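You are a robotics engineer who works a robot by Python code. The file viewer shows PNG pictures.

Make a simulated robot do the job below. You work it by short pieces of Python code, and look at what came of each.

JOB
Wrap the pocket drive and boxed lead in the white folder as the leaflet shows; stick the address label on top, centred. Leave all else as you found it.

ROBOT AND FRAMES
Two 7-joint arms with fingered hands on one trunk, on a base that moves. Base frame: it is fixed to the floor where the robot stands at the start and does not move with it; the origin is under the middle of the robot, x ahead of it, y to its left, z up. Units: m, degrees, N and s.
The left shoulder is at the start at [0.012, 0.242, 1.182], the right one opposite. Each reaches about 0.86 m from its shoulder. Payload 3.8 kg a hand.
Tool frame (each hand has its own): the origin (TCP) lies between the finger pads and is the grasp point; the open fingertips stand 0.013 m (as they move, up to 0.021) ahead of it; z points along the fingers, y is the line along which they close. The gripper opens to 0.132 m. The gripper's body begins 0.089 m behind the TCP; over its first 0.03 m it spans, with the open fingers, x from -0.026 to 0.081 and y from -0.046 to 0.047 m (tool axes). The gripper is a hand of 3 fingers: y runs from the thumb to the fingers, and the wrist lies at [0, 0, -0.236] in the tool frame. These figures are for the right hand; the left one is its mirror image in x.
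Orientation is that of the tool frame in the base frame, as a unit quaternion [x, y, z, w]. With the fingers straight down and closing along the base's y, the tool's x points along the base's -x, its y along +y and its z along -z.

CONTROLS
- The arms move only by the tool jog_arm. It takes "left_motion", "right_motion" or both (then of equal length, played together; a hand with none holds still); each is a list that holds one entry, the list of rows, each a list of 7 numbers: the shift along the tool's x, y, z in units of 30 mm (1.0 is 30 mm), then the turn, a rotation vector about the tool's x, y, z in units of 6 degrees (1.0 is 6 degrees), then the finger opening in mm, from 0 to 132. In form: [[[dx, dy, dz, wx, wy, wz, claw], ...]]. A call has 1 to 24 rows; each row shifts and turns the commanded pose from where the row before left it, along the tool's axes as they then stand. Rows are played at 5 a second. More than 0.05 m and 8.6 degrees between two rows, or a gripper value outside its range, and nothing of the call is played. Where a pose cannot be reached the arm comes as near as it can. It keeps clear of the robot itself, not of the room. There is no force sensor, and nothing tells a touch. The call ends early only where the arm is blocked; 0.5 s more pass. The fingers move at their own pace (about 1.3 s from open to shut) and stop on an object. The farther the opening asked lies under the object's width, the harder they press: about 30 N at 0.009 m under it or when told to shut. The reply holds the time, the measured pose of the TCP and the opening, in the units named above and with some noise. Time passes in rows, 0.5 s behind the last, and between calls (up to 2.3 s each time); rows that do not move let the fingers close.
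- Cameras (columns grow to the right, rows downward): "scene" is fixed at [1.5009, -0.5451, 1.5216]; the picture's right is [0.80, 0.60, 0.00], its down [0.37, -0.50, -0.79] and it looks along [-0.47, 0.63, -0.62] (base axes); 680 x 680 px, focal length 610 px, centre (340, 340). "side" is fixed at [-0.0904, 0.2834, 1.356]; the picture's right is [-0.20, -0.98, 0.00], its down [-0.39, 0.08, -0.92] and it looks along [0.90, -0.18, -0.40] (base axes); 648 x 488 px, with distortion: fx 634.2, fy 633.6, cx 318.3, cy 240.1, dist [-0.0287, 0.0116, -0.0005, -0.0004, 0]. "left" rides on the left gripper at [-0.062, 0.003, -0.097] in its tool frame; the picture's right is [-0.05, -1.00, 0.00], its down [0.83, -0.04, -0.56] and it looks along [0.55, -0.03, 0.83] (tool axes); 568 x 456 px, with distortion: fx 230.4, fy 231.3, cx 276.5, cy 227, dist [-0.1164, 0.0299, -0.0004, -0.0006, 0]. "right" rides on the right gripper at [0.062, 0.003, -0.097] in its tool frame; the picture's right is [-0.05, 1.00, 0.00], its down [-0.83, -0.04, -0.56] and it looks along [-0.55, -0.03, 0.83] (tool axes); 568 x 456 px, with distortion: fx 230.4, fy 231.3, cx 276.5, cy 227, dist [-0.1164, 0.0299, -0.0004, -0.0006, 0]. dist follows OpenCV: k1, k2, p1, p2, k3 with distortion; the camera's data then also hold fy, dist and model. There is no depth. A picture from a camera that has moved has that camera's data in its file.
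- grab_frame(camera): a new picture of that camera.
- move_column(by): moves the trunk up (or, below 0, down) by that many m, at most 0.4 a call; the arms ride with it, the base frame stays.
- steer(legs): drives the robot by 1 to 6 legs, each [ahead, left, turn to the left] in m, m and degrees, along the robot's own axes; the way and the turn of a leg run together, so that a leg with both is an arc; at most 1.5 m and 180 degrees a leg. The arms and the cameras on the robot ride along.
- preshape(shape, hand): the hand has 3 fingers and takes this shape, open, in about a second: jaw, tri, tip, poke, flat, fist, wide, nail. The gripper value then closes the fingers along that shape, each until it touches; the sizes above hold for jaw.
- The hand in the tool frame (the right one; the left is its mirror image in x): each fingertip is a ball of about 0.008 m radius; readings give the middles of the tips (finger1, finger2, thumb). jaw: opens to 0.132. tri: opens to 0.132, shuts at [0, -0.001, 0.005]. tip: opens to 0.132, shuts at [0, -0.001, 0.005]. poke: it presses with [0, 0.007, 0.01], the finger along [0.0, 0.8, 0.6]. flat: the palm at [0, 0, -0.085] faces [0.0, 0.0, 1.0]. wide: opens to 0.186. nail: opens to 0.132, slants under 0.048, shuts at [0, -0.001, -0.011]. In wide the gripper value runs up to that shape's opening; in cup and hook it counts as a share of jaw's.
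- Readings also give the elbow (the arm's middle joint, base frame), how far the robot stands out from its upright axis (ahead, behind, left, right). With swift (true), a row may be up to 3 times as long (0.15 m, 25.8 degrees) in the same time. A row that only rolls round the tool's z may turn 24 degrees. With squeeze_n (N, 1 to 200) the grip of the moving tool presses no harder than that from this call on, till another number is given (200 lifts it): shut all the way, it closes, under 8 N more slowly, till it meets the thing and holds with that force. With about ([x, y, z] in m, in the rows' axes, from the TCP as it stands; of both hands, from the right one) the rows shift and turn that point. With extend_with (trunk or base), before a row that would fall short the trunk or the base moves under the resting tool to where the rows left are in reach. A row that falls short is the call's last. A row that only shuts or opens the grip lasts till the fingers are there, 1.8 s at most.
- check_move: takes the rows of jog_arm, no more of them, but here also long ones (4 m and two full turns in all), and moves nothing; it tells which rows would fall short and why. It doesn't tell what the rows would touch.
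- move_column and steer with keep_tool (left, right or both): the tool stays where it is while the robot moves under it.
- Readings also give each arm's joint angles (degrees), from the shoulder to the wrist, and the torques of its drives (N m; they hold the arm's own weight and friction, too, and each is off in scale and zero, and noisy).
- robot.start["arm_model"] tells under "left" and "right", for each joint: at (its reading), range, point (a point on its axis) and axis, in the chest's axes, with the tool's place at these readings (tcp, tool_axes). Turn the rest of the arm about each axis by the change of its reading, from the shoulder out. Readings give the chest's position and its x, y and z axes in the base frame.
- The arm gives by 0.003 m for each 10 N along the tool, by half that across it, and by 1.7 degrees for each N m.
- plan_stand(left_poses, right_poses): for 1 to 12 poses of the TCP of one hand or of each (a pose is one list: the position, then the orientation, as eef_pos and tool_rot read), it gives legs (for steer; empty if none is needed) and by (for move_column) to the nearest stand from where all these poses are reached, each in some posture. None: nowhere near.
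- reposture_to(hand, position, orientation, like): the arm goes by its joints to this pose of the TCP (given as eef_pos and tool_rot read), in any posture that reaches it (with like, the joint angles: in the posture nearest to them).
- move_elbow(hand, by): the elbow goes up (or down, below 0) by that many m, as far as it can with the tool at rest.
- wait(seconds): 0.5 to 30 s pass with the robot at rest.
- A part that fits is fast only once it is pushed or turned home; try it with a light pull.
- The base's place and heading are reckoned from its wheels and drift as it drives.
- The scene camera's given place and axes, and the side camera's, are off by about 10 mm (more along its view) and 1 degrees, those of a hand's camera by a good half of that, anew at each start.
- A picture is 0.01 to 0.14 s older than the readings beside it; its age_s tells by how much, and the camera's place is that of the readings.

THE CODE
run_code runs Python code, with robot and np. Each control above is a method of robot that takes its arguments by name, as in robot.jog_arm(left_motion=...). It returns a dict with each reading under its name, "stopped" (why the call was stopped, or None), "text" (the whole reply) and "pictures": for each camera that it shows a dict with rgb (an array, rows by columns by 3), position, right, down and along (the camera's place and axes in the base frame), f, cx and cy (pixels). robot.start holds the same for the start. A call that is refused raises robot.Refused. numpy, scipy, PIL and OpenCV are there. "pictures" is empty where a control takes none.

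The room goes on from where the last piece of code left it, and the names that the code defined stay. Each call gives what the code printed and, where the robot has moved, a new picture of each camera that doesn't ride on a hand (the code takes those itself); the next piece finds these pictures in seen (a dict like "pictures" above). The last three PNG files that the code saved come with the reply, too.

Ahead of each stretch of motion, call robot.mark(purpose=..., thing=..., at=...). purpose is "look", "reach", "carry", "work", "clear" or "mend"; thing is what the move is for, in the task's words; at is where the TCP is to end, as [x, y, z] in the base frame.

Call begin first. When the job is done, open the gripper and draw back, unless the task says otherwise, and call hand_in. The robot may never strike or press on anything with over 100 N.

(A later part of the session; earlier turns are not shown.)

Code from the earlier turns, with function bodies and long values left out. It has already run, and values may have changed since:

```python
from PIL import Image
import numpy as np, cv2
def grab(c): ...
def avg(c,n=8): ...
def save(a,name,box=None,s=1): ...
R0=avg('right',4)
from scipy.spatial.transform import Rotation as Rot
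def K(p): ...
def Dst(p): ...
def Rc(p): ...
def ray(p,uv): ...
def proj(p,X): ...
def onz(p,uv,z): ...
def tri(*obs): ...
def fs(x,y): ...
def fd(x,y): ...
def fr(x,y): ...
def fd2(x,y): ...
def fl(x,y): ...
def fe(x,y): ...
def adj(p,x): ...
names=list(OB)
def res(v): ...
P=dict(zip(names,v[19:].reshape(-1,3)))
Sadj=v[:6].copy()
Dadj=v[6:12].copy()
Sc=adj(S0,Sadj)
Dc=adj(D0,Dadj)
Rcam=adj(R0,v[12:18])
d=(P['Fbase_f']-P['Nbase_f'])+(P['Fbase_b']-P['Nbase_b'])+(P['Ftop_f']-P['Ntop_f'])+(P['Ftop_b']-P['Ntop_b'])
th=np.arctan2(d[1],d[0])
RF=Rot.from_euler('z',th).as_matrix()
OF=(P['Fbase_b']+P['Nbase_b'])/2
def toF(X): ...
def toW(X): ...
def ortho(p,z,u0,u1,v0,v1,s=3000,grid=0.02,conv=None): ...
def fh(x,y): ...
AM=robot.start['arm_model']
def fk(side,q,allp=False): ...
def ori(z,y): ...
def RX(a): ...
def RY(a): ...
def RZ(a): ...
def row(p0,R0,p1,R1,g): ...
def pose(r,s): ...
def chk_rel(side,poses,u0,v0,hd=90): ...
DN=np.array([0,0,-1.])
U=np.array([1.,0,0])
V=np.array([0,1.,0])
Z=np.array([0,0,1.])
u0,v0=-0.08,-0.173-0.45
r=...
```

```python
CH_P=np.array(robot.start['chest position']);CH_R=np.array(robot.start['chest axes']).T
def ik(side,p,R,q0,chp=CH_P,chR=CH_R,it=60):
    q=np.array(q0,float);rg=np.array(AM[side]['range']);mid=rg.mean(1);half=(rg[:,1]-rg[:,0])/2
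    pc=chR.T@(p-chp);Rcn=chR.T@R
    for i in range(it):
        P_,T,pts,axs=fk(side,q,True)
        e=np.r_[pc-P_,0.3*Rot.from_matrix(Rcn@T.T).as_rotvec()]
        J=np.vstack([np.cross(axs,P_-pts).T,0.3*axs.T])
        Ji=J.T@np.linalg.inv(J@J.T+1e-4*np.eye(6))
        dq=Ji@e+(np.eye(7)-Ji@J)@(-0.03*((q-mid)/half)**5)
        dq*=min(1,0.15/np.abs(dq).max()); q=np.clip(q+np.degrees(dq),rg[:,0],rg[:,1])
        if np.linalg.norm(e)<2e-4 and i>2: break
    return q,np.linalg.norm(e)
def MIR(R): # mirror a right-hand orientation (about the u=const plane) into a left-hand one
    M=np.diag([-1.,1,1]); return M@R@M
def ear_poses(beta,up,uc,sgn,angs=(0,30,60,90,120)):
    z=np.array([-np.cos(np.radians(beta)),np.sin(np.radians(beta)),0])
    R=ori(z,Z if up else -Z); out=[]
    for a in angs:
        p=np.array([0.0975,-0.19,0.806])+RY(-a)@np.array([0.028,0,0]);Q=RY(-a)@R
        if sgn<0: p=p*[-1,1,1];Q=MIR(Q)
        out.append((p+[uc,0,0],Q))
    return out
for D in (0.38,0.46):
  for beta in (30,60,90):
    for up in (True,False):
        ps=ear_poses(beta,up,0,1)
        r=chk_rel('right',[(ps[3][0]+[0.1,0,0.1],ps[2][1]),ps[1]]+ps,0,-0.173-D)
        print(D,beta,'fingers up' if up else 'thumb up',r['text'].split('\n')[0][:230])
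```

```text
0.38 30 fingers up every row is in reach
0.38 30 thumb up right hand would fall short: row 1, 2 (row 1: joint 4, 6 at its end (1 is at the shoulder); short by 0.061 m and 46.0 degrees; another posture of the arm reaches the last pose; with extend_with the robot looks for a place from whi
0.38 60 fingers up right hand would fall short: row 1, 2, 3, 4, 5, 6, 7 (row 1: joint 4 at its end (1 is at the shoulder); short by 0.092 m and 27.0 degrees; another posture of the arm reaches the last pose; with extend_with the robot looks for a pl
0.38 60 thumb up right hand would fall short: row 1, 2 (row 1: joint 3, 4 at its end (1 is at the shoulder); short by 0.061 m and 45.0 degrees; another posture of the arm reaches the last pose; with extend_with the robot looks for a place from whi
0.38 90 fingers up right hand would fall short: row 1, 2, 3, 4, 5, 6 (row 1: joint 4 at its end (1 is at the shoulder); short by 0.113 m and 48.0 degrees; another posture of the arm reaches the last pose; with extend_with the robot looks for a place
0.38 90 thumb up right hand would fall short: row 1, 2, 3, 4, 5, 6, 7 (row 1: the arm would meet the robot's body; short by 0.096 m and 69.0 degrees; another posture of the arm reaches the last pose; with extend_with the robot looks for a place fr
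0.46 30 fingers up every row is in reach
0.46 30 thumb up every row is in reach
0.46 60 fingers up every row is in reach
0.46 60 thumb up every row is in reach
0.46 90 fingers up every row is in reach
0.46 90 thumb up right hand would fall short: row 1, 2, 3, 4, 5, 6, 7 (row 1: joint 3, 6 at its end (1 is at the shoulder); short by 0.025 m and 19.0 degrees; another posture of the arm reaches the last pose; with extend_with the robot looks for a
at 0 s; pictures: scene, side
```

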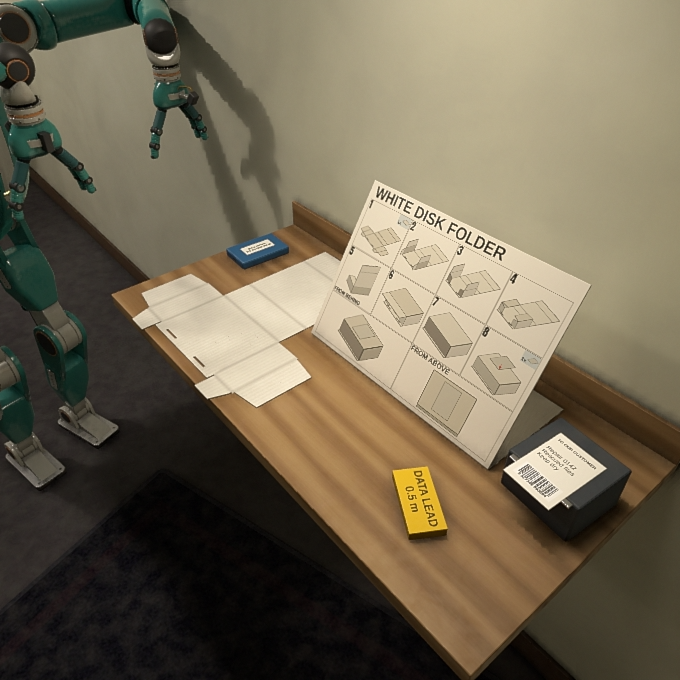

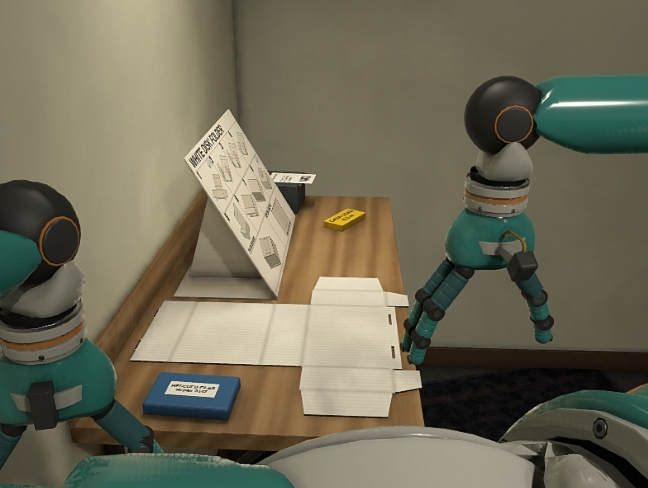

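```python
a=ortho(Sc,0.8222,-0.26,-0.12,0.06,0.23,5000,0.01);b=ortho(Dc,0.8222,-0.26,-0.12,0.06,0.23,5000,0.01)
save(np.hstack([a,b]),'o1.png')
a=ortho(Sc,0.819,0.43,0.60,-0.13,0.02,5000,0.01);b=ortho(Dc,0.819,0.43,0.60,-0.13,0.02,5000,0.01)
save(np.hstack([a,b]),'o2.png')
p,R=pose(robot.start,'left')
for tilt in (0,6,12):
    Q=RF@RZ(-2.3)@RY(-tilt)@ori(DN,V)
    p1=toW([-0.189,0.145,0.88]);p2=toW([-0.189,0.145,0.82])
    print(tilt,Q[:,2],robot.check_move(left_motion=[[row(p,R,p1,Q,132),row(p1,Q,p2,Q,132)]])['text'].split('\n')[0])
    print(robot.plan_stand(left_poses=[list(p2)+list(Rot.from_matrix(Q).as_quat())])['text'])
```

```text
0 [ 0.  0. -1.] left hand would fall short: row 1, 2 (row 1: the arm is stretched; short by 0.013 m and 1.0 degrees; the last pose is in reach with the trunk moved by -0.1 m; with extend_with the robot looks for a place from which the rows are in reach)
legs: [[0.15, 0.0, 0.0]]
by: -0.1
6 [ 0.1003 -0.0295 -0.9945] every row is in reach
legs: [[0.075, 0.0, 0.0]]
by: -0.1
12 [ 0.1995 -0.0586 -0.9781] every row is in reach
legs: [[0.075, 0.0, 0.0]]
by: -0.1
at 0 s; pictures: scene, side, o1.png, o2.png
```

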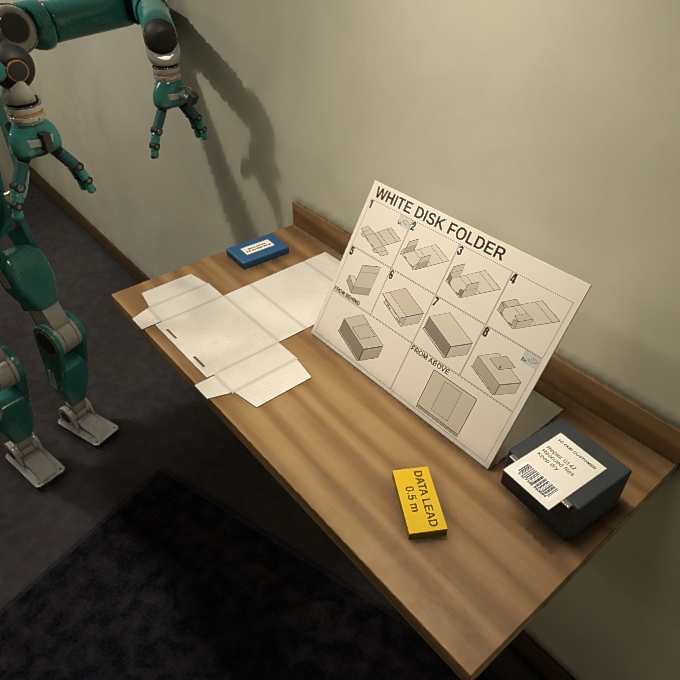

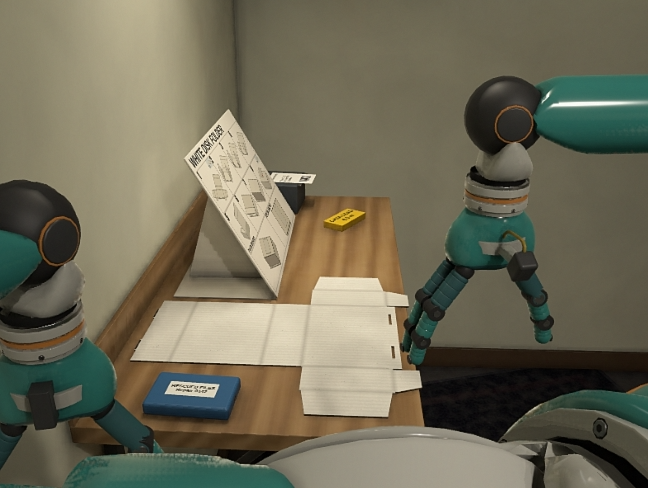

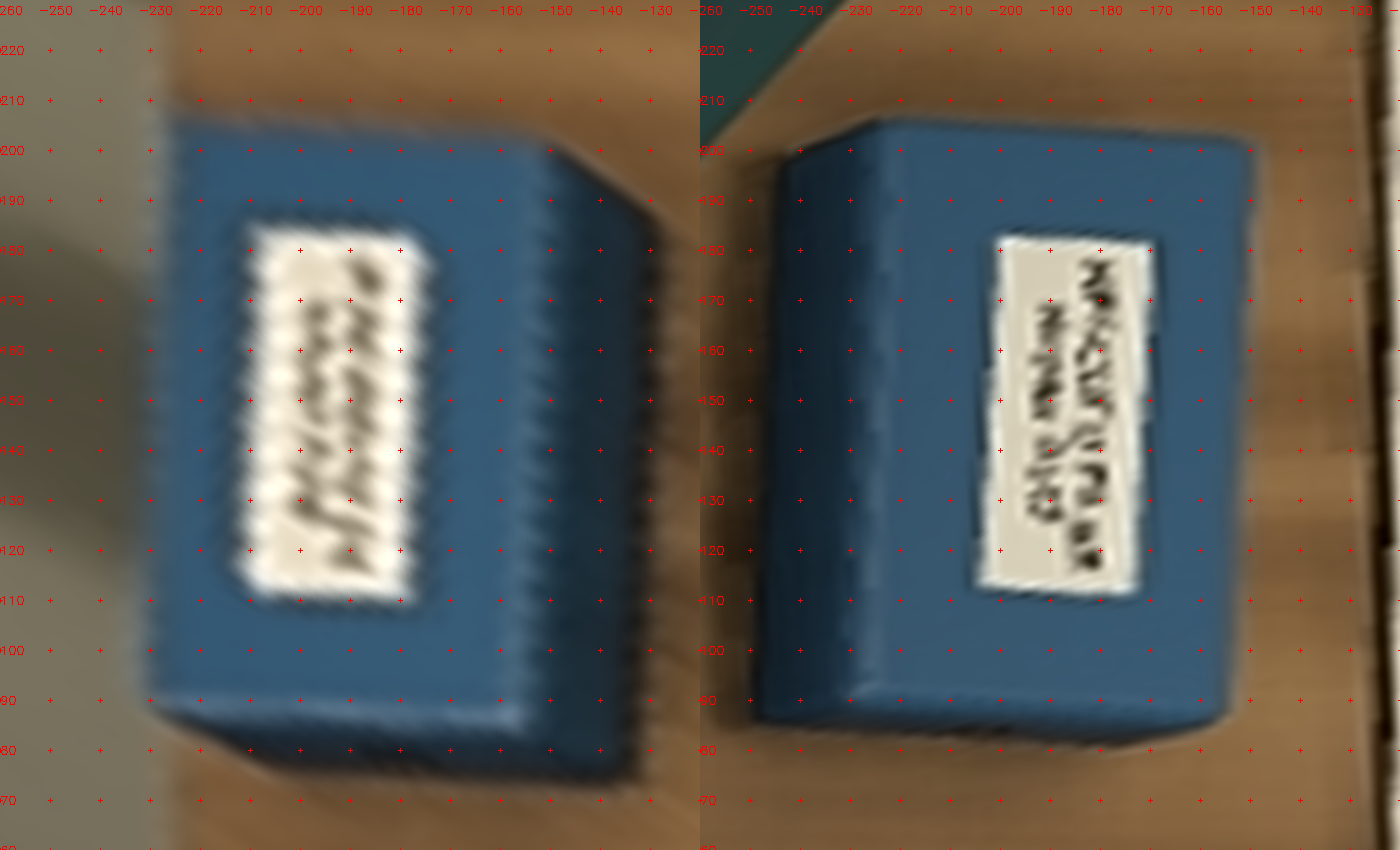

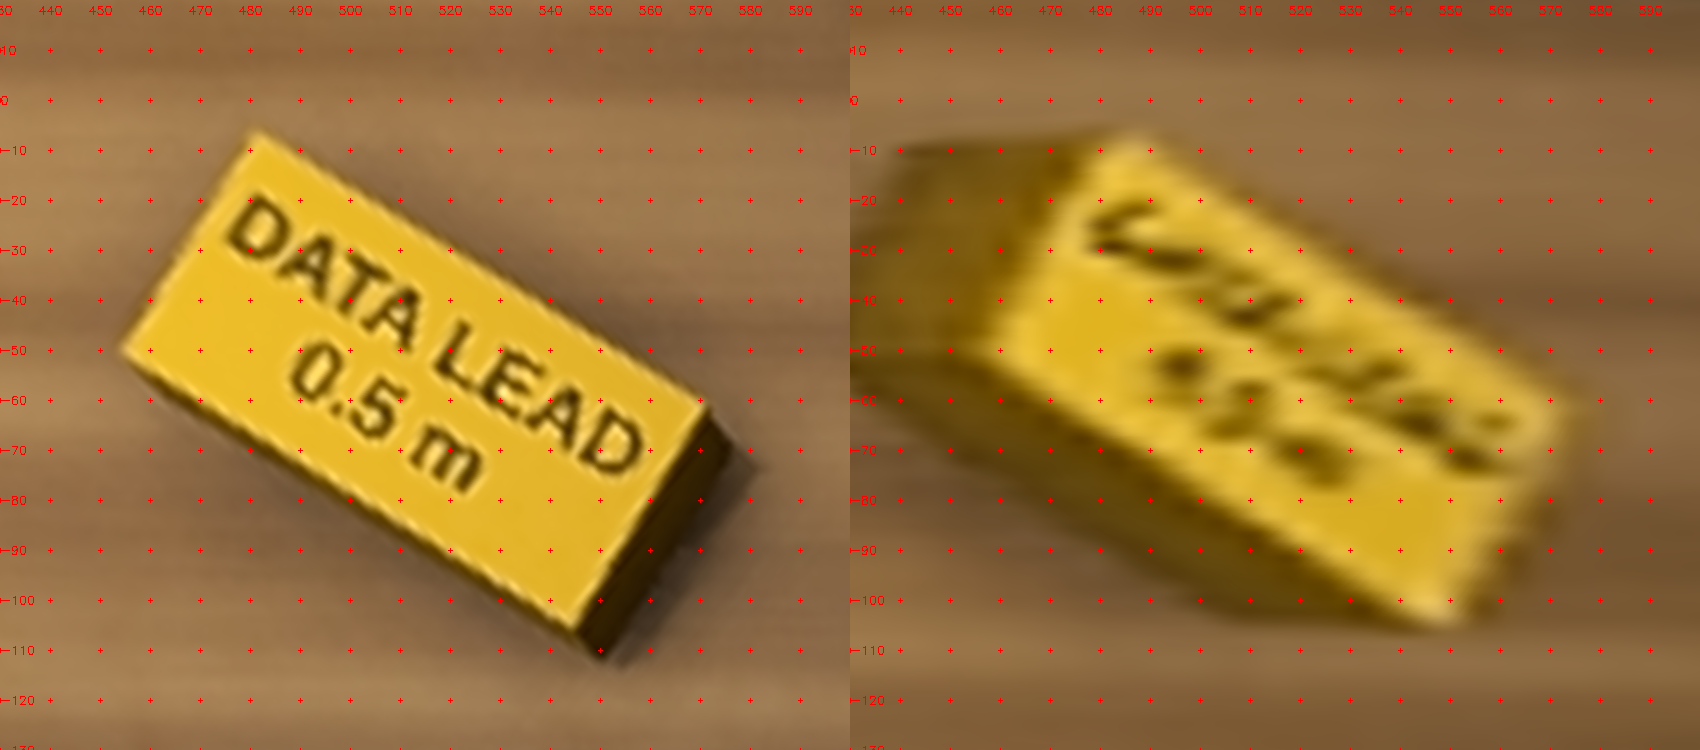

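```python
from scipy.spatial.transform import Slerp
from scipy.interpolate import CubicSpline, PchipInterpolator
class G: pass
G.R=RF.copy();G.O=OF.copy()      # desk frame -> robot's (odometry) base frame
G.last=robot.start
G.cmd={s:pose(robot.start,s) for s in('left','right')}
G.g={'left':132.,'right':132.}
def W(p,R=None): return (G.R@np.array(p,float)+G.O) if R is None else (G.R@np.array(p,float)+G.O,G.R@R)
def Dk(p,R=None): return G.R.T@(np.array(p,float)-G.O) if R is None else (G.R.T@(np.array(p,float)-G.O),G.R.T@R)
def cur(s): return Dk(*G.cmd[s])
def meas(s): return Dk(*pose(G.last,s))
def resync(*ss):
    for s in ss or('left','right'): G.cmd[s]=pose(G.last,s)
def path(s,wps,v=0.04,w=7.5,n=None,ease=True,start=None):
    """wps: (p,R,g) in the desk frame; smooth curve through them, sampled into rows"""
    p0,R0=cur(s) if start is None else start[:2]; g0=G.g[s] if start is None else start[2]
    ps=[p0];Rs=[R0];gs=[g0]
    for p,R,g in wps:
        ps.append(ps[-1] if p is None else np.array(p,float));Rs.append(Rs[-1] if R is None else R);gs.append(gs[-1] if g is None else g)
    c=[0]
    for i in range(1,len(ps)):
        c.append(c[-1]+max(np.linalg.norm(ps[i]-ps[i-1])/v,np.degrees(Rot.from_matrix(Rs[i-1].T@Rs[i]).magnitude())/w,abs(gs[i]-gs[i-1])/22,1e-3))
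    c=np.array(c);sp=PchipInterpolator(c,np.array(ps));sl=Slerp(c,Rot.from_matrix(Rs))
    N=n or max(1,int(np.ceil(c[-1]*(1.15 if ease else 1)-1e-6)))
    while True:
        t=np.arange(1,N+1)/N
        if ease: t=t-0.45*np.sin(2*np.pi*t)/(2*np.pi)
        t=np.clip(t*c[-1],0,c[-1])
        out=[(sp(x),sl(x).as_matrix(),float(np.interp(x,c,gs))) for x in t]
        q=[(p0,R0)]+out
        if all(np.linalg.norm(b[0]-a[0])<0.0495 and np.degrees(Rot.from_matrix(a[1].T@b[1]).magnitude())<8.5 for a,b in zip(q,q[1:])) : return out
        if n: raise ValueError('too few rows')
        N+=1
def rows_of(s,seq):
    p,R=cur(s);o=[]
    for q,Q,g in seq: o.append(row(p,R,q,Q,g));p,R=q,Q
    return o
def pad(seq,n,s): 
    last=seq[-1] if seq else (*cur(s),G.g[s])
    return list(seq)+[last]*(n-len(seq))
def check(**k):
    for s,seq in k.items():
        if len(seq)>24: seq=[seq[int(round(i))] for i in np.linspace(0,len(seq)-1,24)]
        print(s,len(k[s]),robot.check_move(**{s+'_motion':[rows_of(s,seq)]})['text'].split('\nleft fingertips')[0].split('\nright fingertips')[0])
def status(*ss):
    r=G.last
    for s in ss or('left','right'):
        p,R=meas(s);q,Q=cur(s)
        print(s,'at',p,'err mm',np.round((p-q)*1000,1),'deg',np.round(np.degrees(Rot.from_matrix(R@Q.T).as_rotvec()),1),'gap',r[s+'_finger_gap'],'q',r[s+'_joint angles'],'tq',r[s+'_joint torques'])
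def go(left=None,right=None,quiet=False,**kw):
    k={s:q for s,q in(('left',left),('right',right)) if q}
    n=max(len(q) for q in k.values());k={s:pad(q,n,s) for s,q in k.items()}
    nch=int(np.ceil(n/24));m=int(np.ceil(n/nch))
    for i in range(0,n,m):
        r=robot.jog_arm(**{s+'_motion':[rows_of(s,q[i:i+m])] for s,q in k.items()},**kw)
        G.last=r
        for s,q in k.items():
            e=q[i:i+m][-1];G.cmd[s]=W(e[0],e[1]);G.g[s]=e[2]
        if r['stopped'] or 'short' in r['text']:
            print('STOPPED',r['stopped'],r['text']);status(*k);raise RuntimeError('stopped')
    if not quiet: status(*k)
    return r
def mark(purpose,thing,p): robot.mark(purpose=purpose,thing=thing,at=[float(x) for x in W(p)])
Qd=RZ(-2.5)@RY(-8)@ori(DN,V)
pd=np.array([-0.190,0.1455,0.8215])
pre=pd-0.055*Qd[:,2]
seq=path('left',[([-0.25,0.146,0.915],Qd,132),(pre,Qd,132)])
check(left=seq)
mark('reach','pocket drive',pd)
r=go(left=seq);print(r['text'])
L1=avg('left',4);save(L1['rgb'],'l.png',s=2.5)
```

```text
left 10 every row is in reach
left at [-0.1973  0.146   0.8767] err mm [0.4 0.2 0.7] deg [-0.1  0.1  0.3] gap 0.1317 q [73.0, 39.4, -46.6, 41.9, -112.1, 82.5, -93.9] tq [17.49, 6.55, 4.61, 2.26, -0.06, -0.45, -0.04]
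time_s: 2.5
left_eef_pos: [0.643, 0.3108, 0.8767]
left_tool_rot: [0.141, 0.988, -0.011, 0.068]
left_finger_gap: 0.1317
left_shape: jaw
left_fingertips: [[-0.012, 0.0744, 0.0056], [0.0118, 0.0743, 0.0056], [0.0006, -0.0746, 0.0037]]
left_joint angles: [73.0, 39.4, -46.6, 41.9, -112.1, 82.5, -93.9]
left_joint torques: [17.49, 6.55, 4.61, 2.26, -0.06, -0.45, -0.04]
left_elbow: [0.3164, 0.3579, 1.1209]
right_eef_pos: [0.4395, 0.0032, 0.9951]
right_tool_rot: [0.001, 1.0, 0.0, 0.0]
right_finger_gap: 0.132
right_shape: jaw
right_fingertips: [[0.0117, 0.0735, 0.0058], [-0.0113, 0.0743, 0.0052], [-0.0001, -0.0752, 0.0042]]
right_joint angles: [99.2, 33.5, -75.7, 90.1, 96.5, -88.4, -13.0]
right_joint torques: [15.94, 4.98, 4.81, 0.04, 0.24, -0.04, 0.04]
right_elbow: [0.3442, -0.2784, 1.2406]
left joints allow a turn about the tool's z of: [80.0, -270.0]
trunk travel left (down, up): [-0.482, 0.0]
robot x, y, heading: [-0.0001, -0.0024, 0.0]
stands out: [0.714, 0.28, 0.427, 0.338]
chest position: [-0.0177, 0.001, 1.184]
chest axes: [[0.9927, 0.0, -0.1209], [0.0, 1.0, 0.0], [0.1209, 0.0, 0.9927]]
at 2 s; pictures: scene, side, l.png
```

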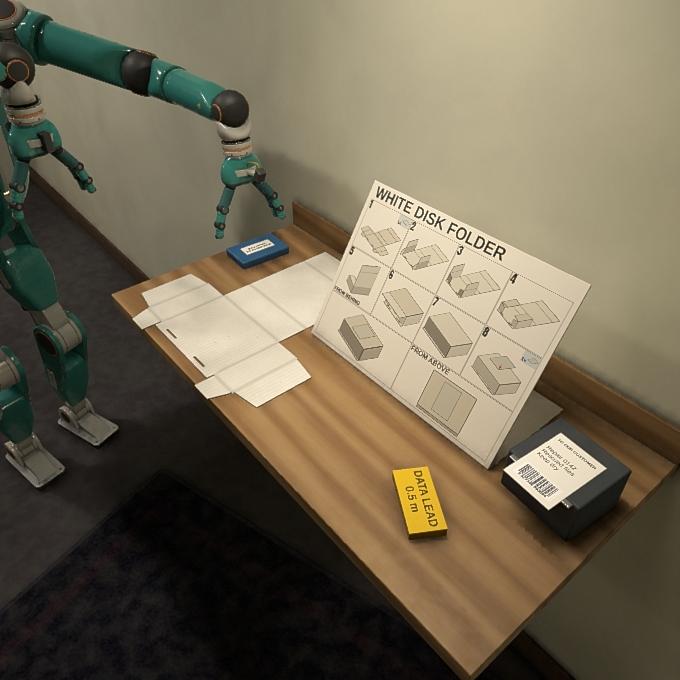

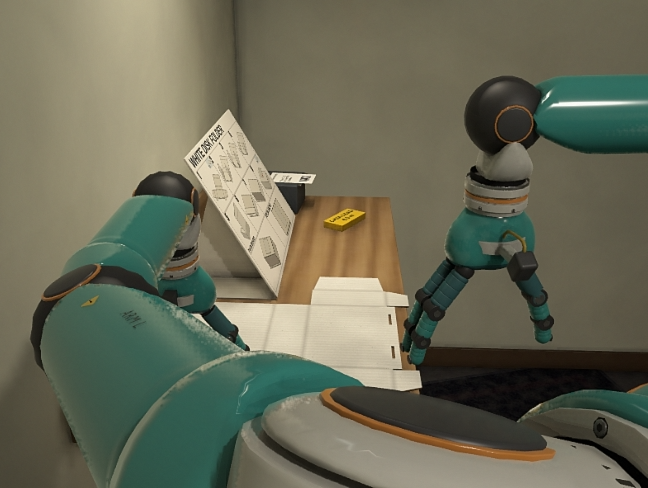

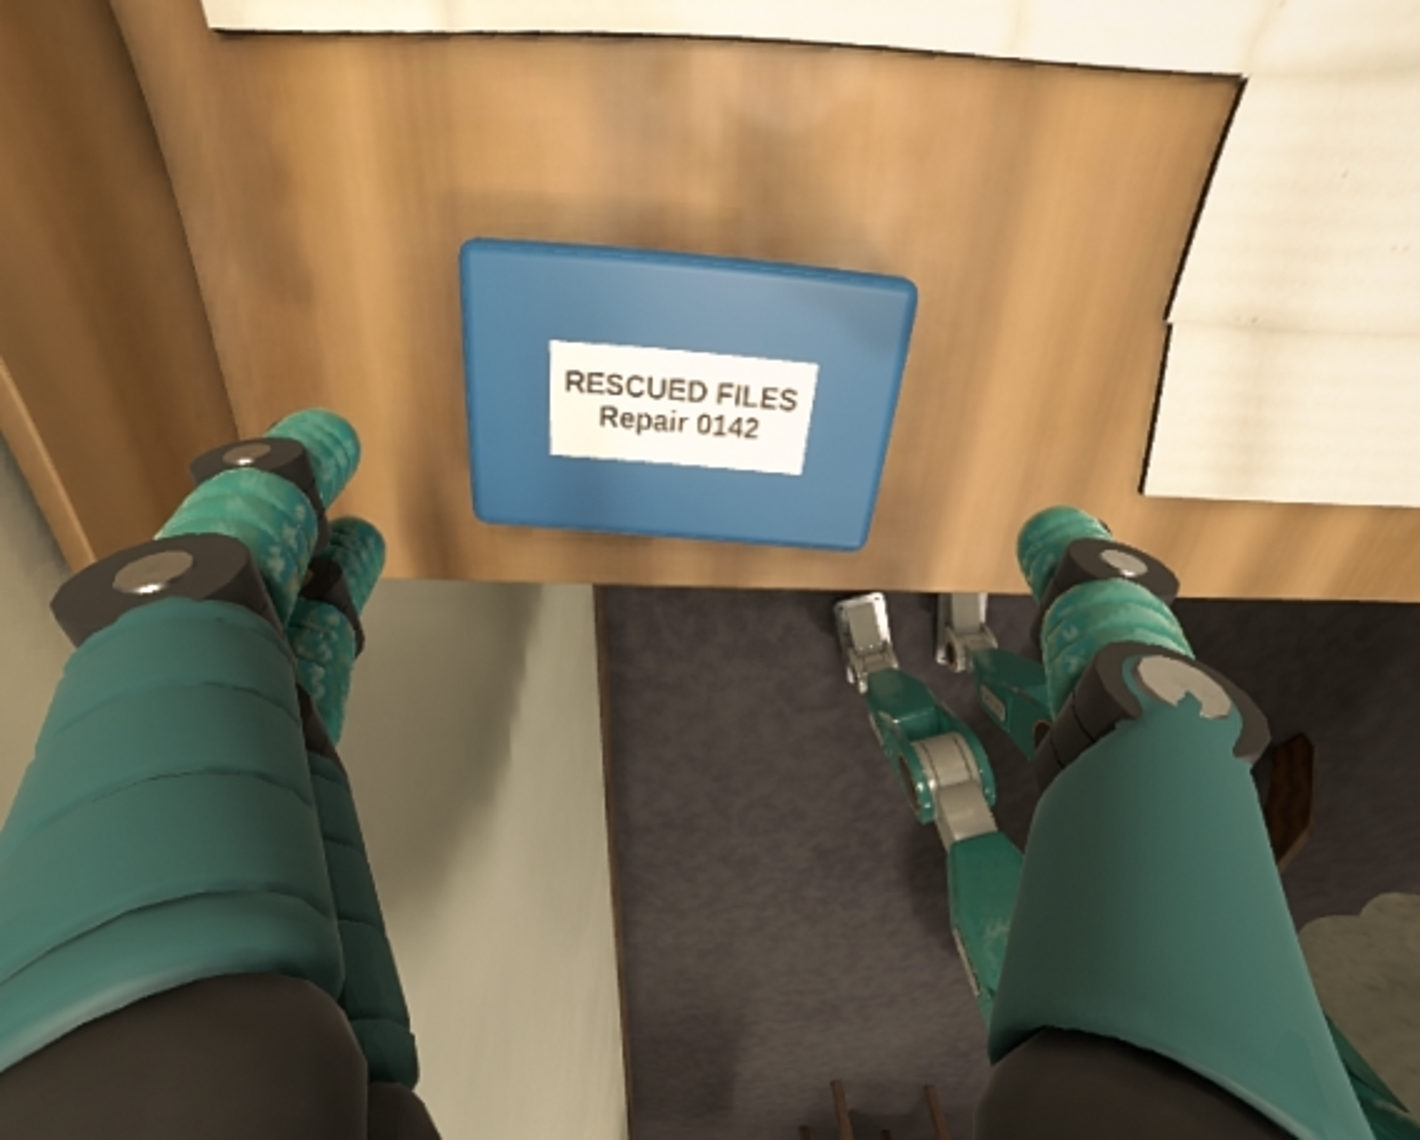

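```python
def tips(s,r=None):
    r=r or G.last;p,R=pose(r,s);return p+np.array(r[s+'_fingertips'])@R.T
def overlay(p,name,pts=(),balls=(),lines=(),box=None,s=3,gain=1):
    a=np.clip(np.array(p['rgb'],float)*gain,0,255).astype(np.uint8);box=box or(0,0,a.shape[1],a.shape[0])
    a=np.array(Image.fromarray(a[box[1]:box[3],box[0]:box[2]]).resize((int((box[2]-box[0])*s),int((box[3]-box[1])*s)),Image.BICUBIC))
    f=lambda uv:tuple(int(round(x)) for x in((np.array(uv)-box[:2]+.5)*s-.5))
    for X in pts: cv2.drawMarker(a,f(proj(p,X)[0]),(255,0,0),0,10,1)
    for X in balls:
        d=X-p['position'];L=np.linalg.norm(d);d/=L;e1=np.cross(d,[0.3,0.5,0.8]);e1/=np.linalg.norm(e1);e2=np.cross(d,e1)
        for t in np.linspace(0,6.283,30): cv2.circle(a,f(proj(p,X+0.008*(np.cos(t)*e1+np.sin(t)*e2))[0]),1,(255,255,0),-1)
    for Ls in lines:
        Ls=np.array(Ls);q=np.vstack([np.linspace(a_,b_,12) for a_,b_ in zip(Ls,Ls[1:])])
        ok=((q-p['position'])@Rc(p))[:,2]>0.01
        uv=proj(p,q)
        for i in range(len(q)-1):
            if ok[i] and ok[i+1] and np.abs(uv[i:i+2]).max()<2000: cv2.line(a,f(uv[i]),f(uv[i+1]),(255,0,0),1)
    if name: Image.fromarray(a).save(name)
    return a
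def rect(c,a,b,yaw):
    return [W(np.array(c)+RZ(yaw)@[i*a/2,j*b/2,0]) for i,j in((1,1),(1,-1),(-1,-1),(-1,1),(1,1))]
dl=rect([-0.190,0.1455,0.8245],0.076,0.118,-2.5)
overlay(L1,'l.png',pts=[P[k] for k in('Nend','Nbase_b','Nwall_b','Ntop_b')],balls=tips('left'),lines=[dl],box=(0,0,568,300))
S1=avg('scene',6);D1=avg('side',6)
a=overlay(adj(S1,Sadj),None,balls=list(tips('left'))+list(tips('right')),lines=[dl],box=(0,150,310,280),s=5.5);save(a,'o1.png')
a=overlay(adj(D1,Dadj),None,balls=list(tips('left'))+list(tips('right')),box=(380,270,580,390),s=6);save(a,'o2.png')
```

```text
at 2 s; pictures: l.png, o1.png, o2.png
```

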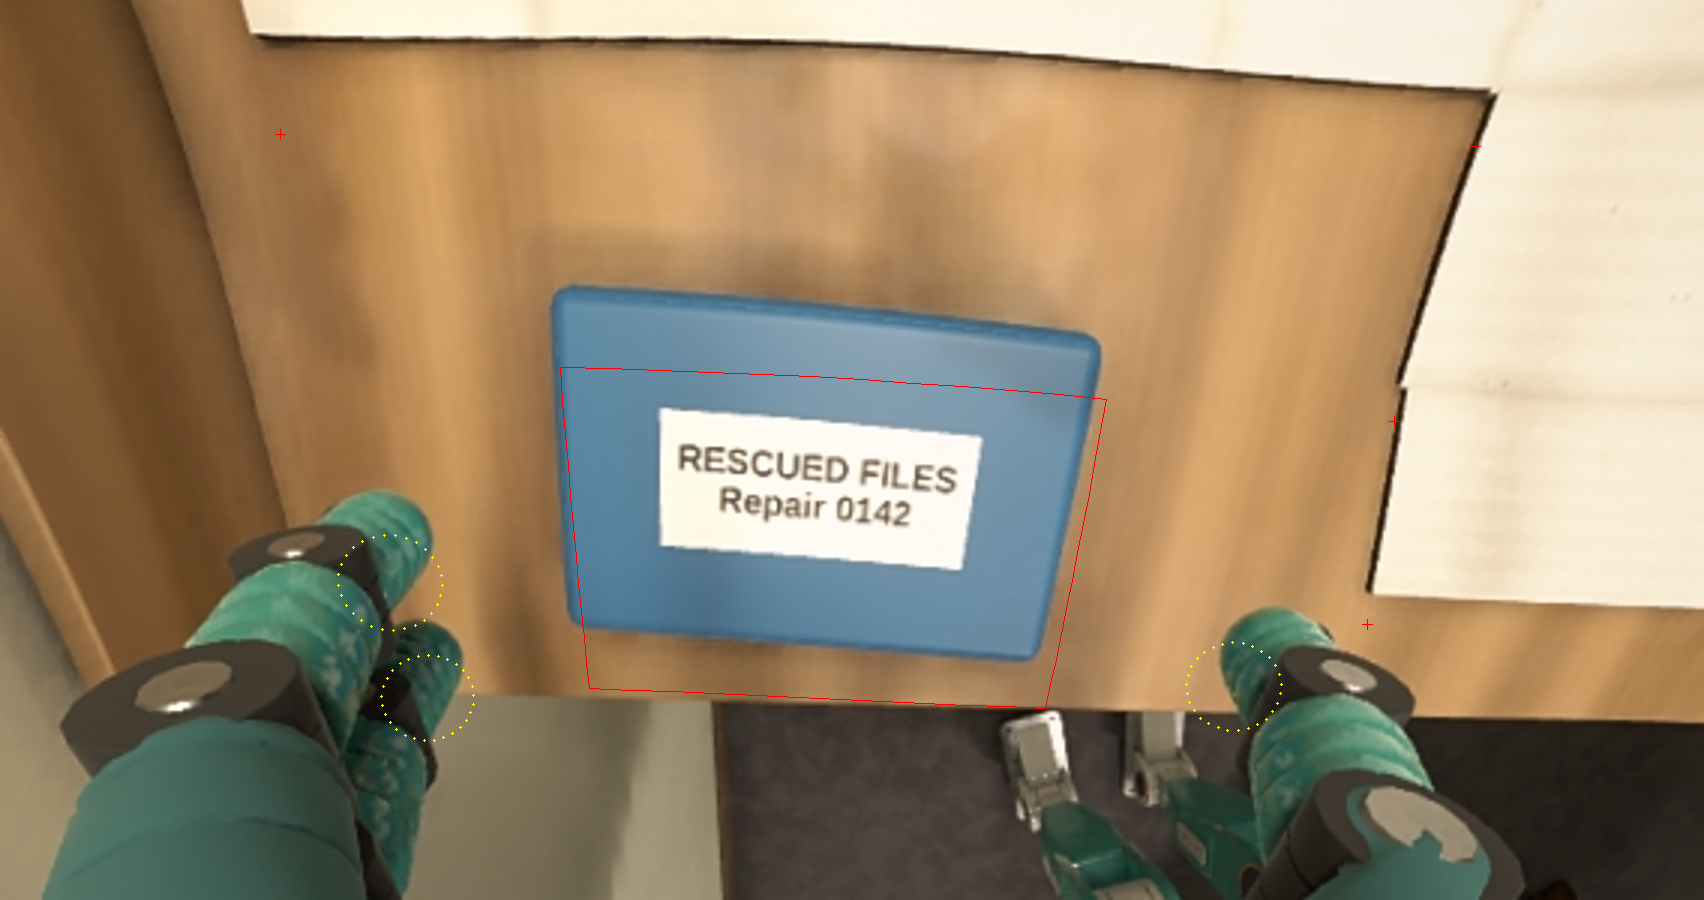

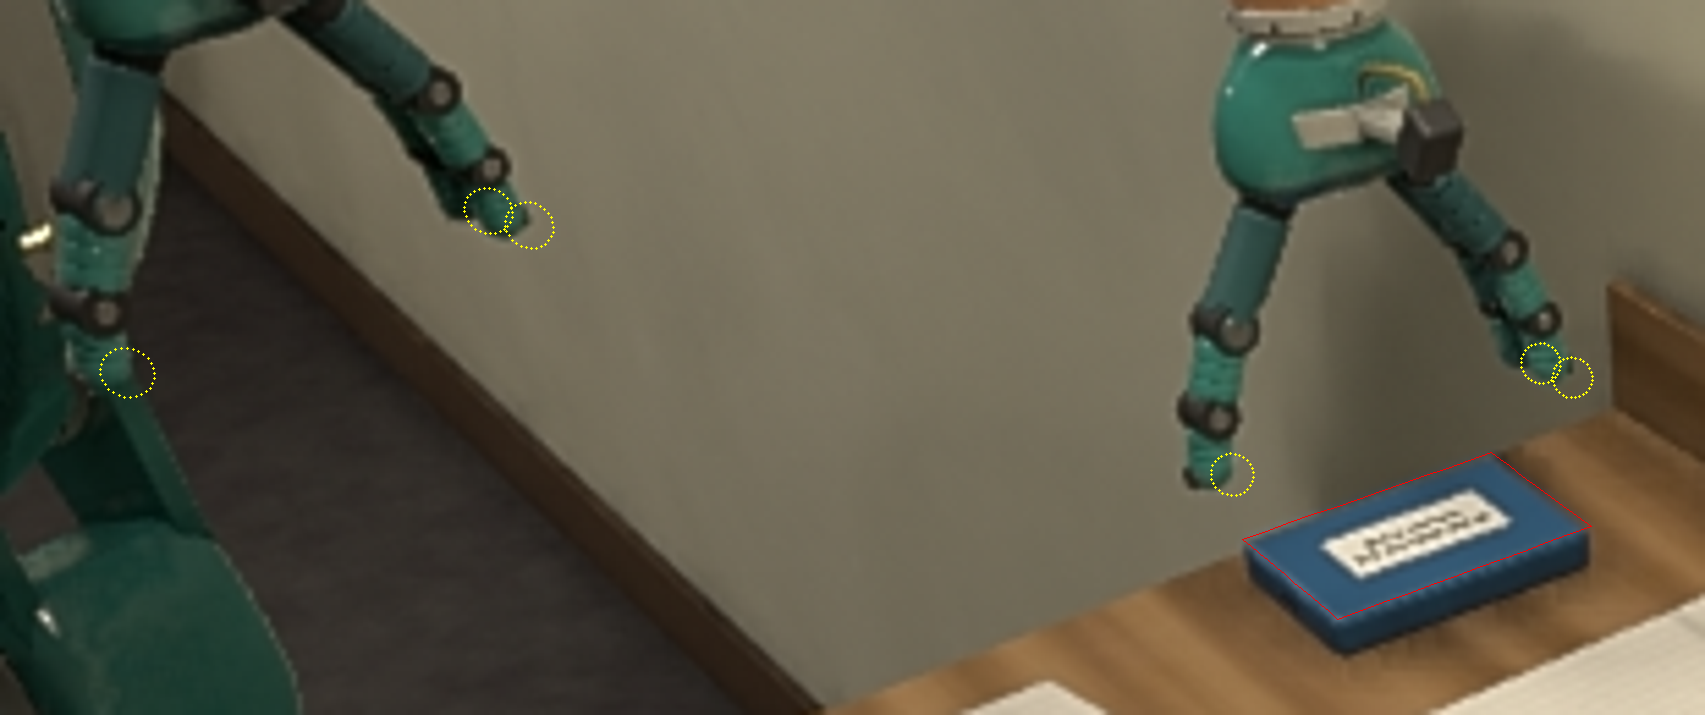

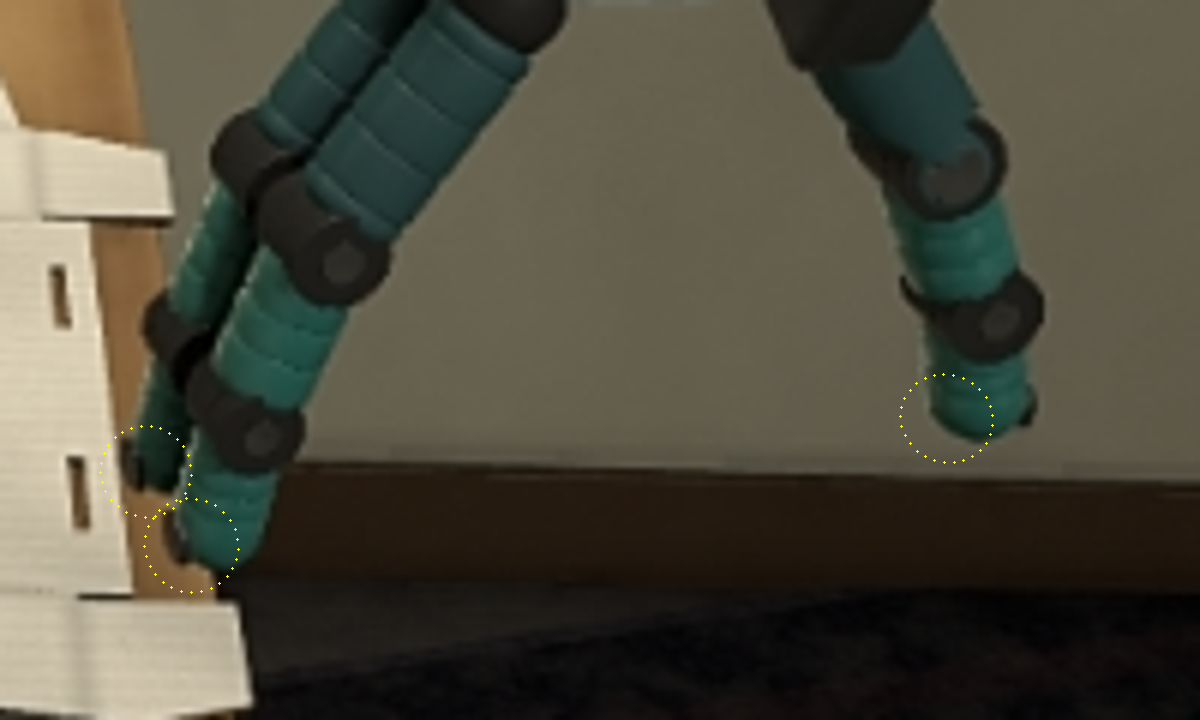

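```python
R1=avg('right',4)
def tile(p,cs,h=25,s=10,gain=1.3):
    out=[]
    for c in cs:
        x,y=int(round(c[0])),int(round(c[1]))
        a=np.pad(np.clip(np.array(p['rgb'],float)*gain,0,255).astype(np.uint8),((h,h),(h,h),(0,0)))[y:y+2*h,x:x+2*h]
        a=np.array(Image.fromarray(a).resize((2*h*s,2*h*s),Image.BICUBIC))
        for k in range(-h,h):
            if (x+k)%5==0: cv2.putText(a,str(x+k),(int((k+h+.5)*s)-12,12),0,0.38,(255,255,0),1)
            if (y+k)%5==0: cv2.putText(a,str(y+k),(0,int((k+h+.5)*s)+4),0,0.38,(255,255,0),1)
            for j in range(-h,h):
                if (x+k)%5==0 and (y+j)%5==0: cv2.circle(a,(int((k+h+.5)*s),int((j+h+.5)*s)),1,(255,0,0),-1)
        out.append(a)
    return np.hstack(out)
print(proj(R1,tips('right')))
save(np.vstack([tile(L1,[(128,180),(139,220),(423,218)]),tile(R1,proj(R1,tips('right')))]),'o1.png')
save(np.vstack([tile(S1,[(19,216),(88,187),(219,234)],h=12,s=20,gain=1.8),tile(S1,[(279,214),(279,214),(279,214)],h=12,s=20,gain=1.8),tile(D1,[(543,335),(416,357),(405,345)],h=12,s=20,gain=1.8)]),'o2.png')
```

```text
[[419.0056 190.9045]
 [409.4615 229.1827]
 [137.5211 224.4959]]
at 2 s; pictures: o1.png, o2.png
```

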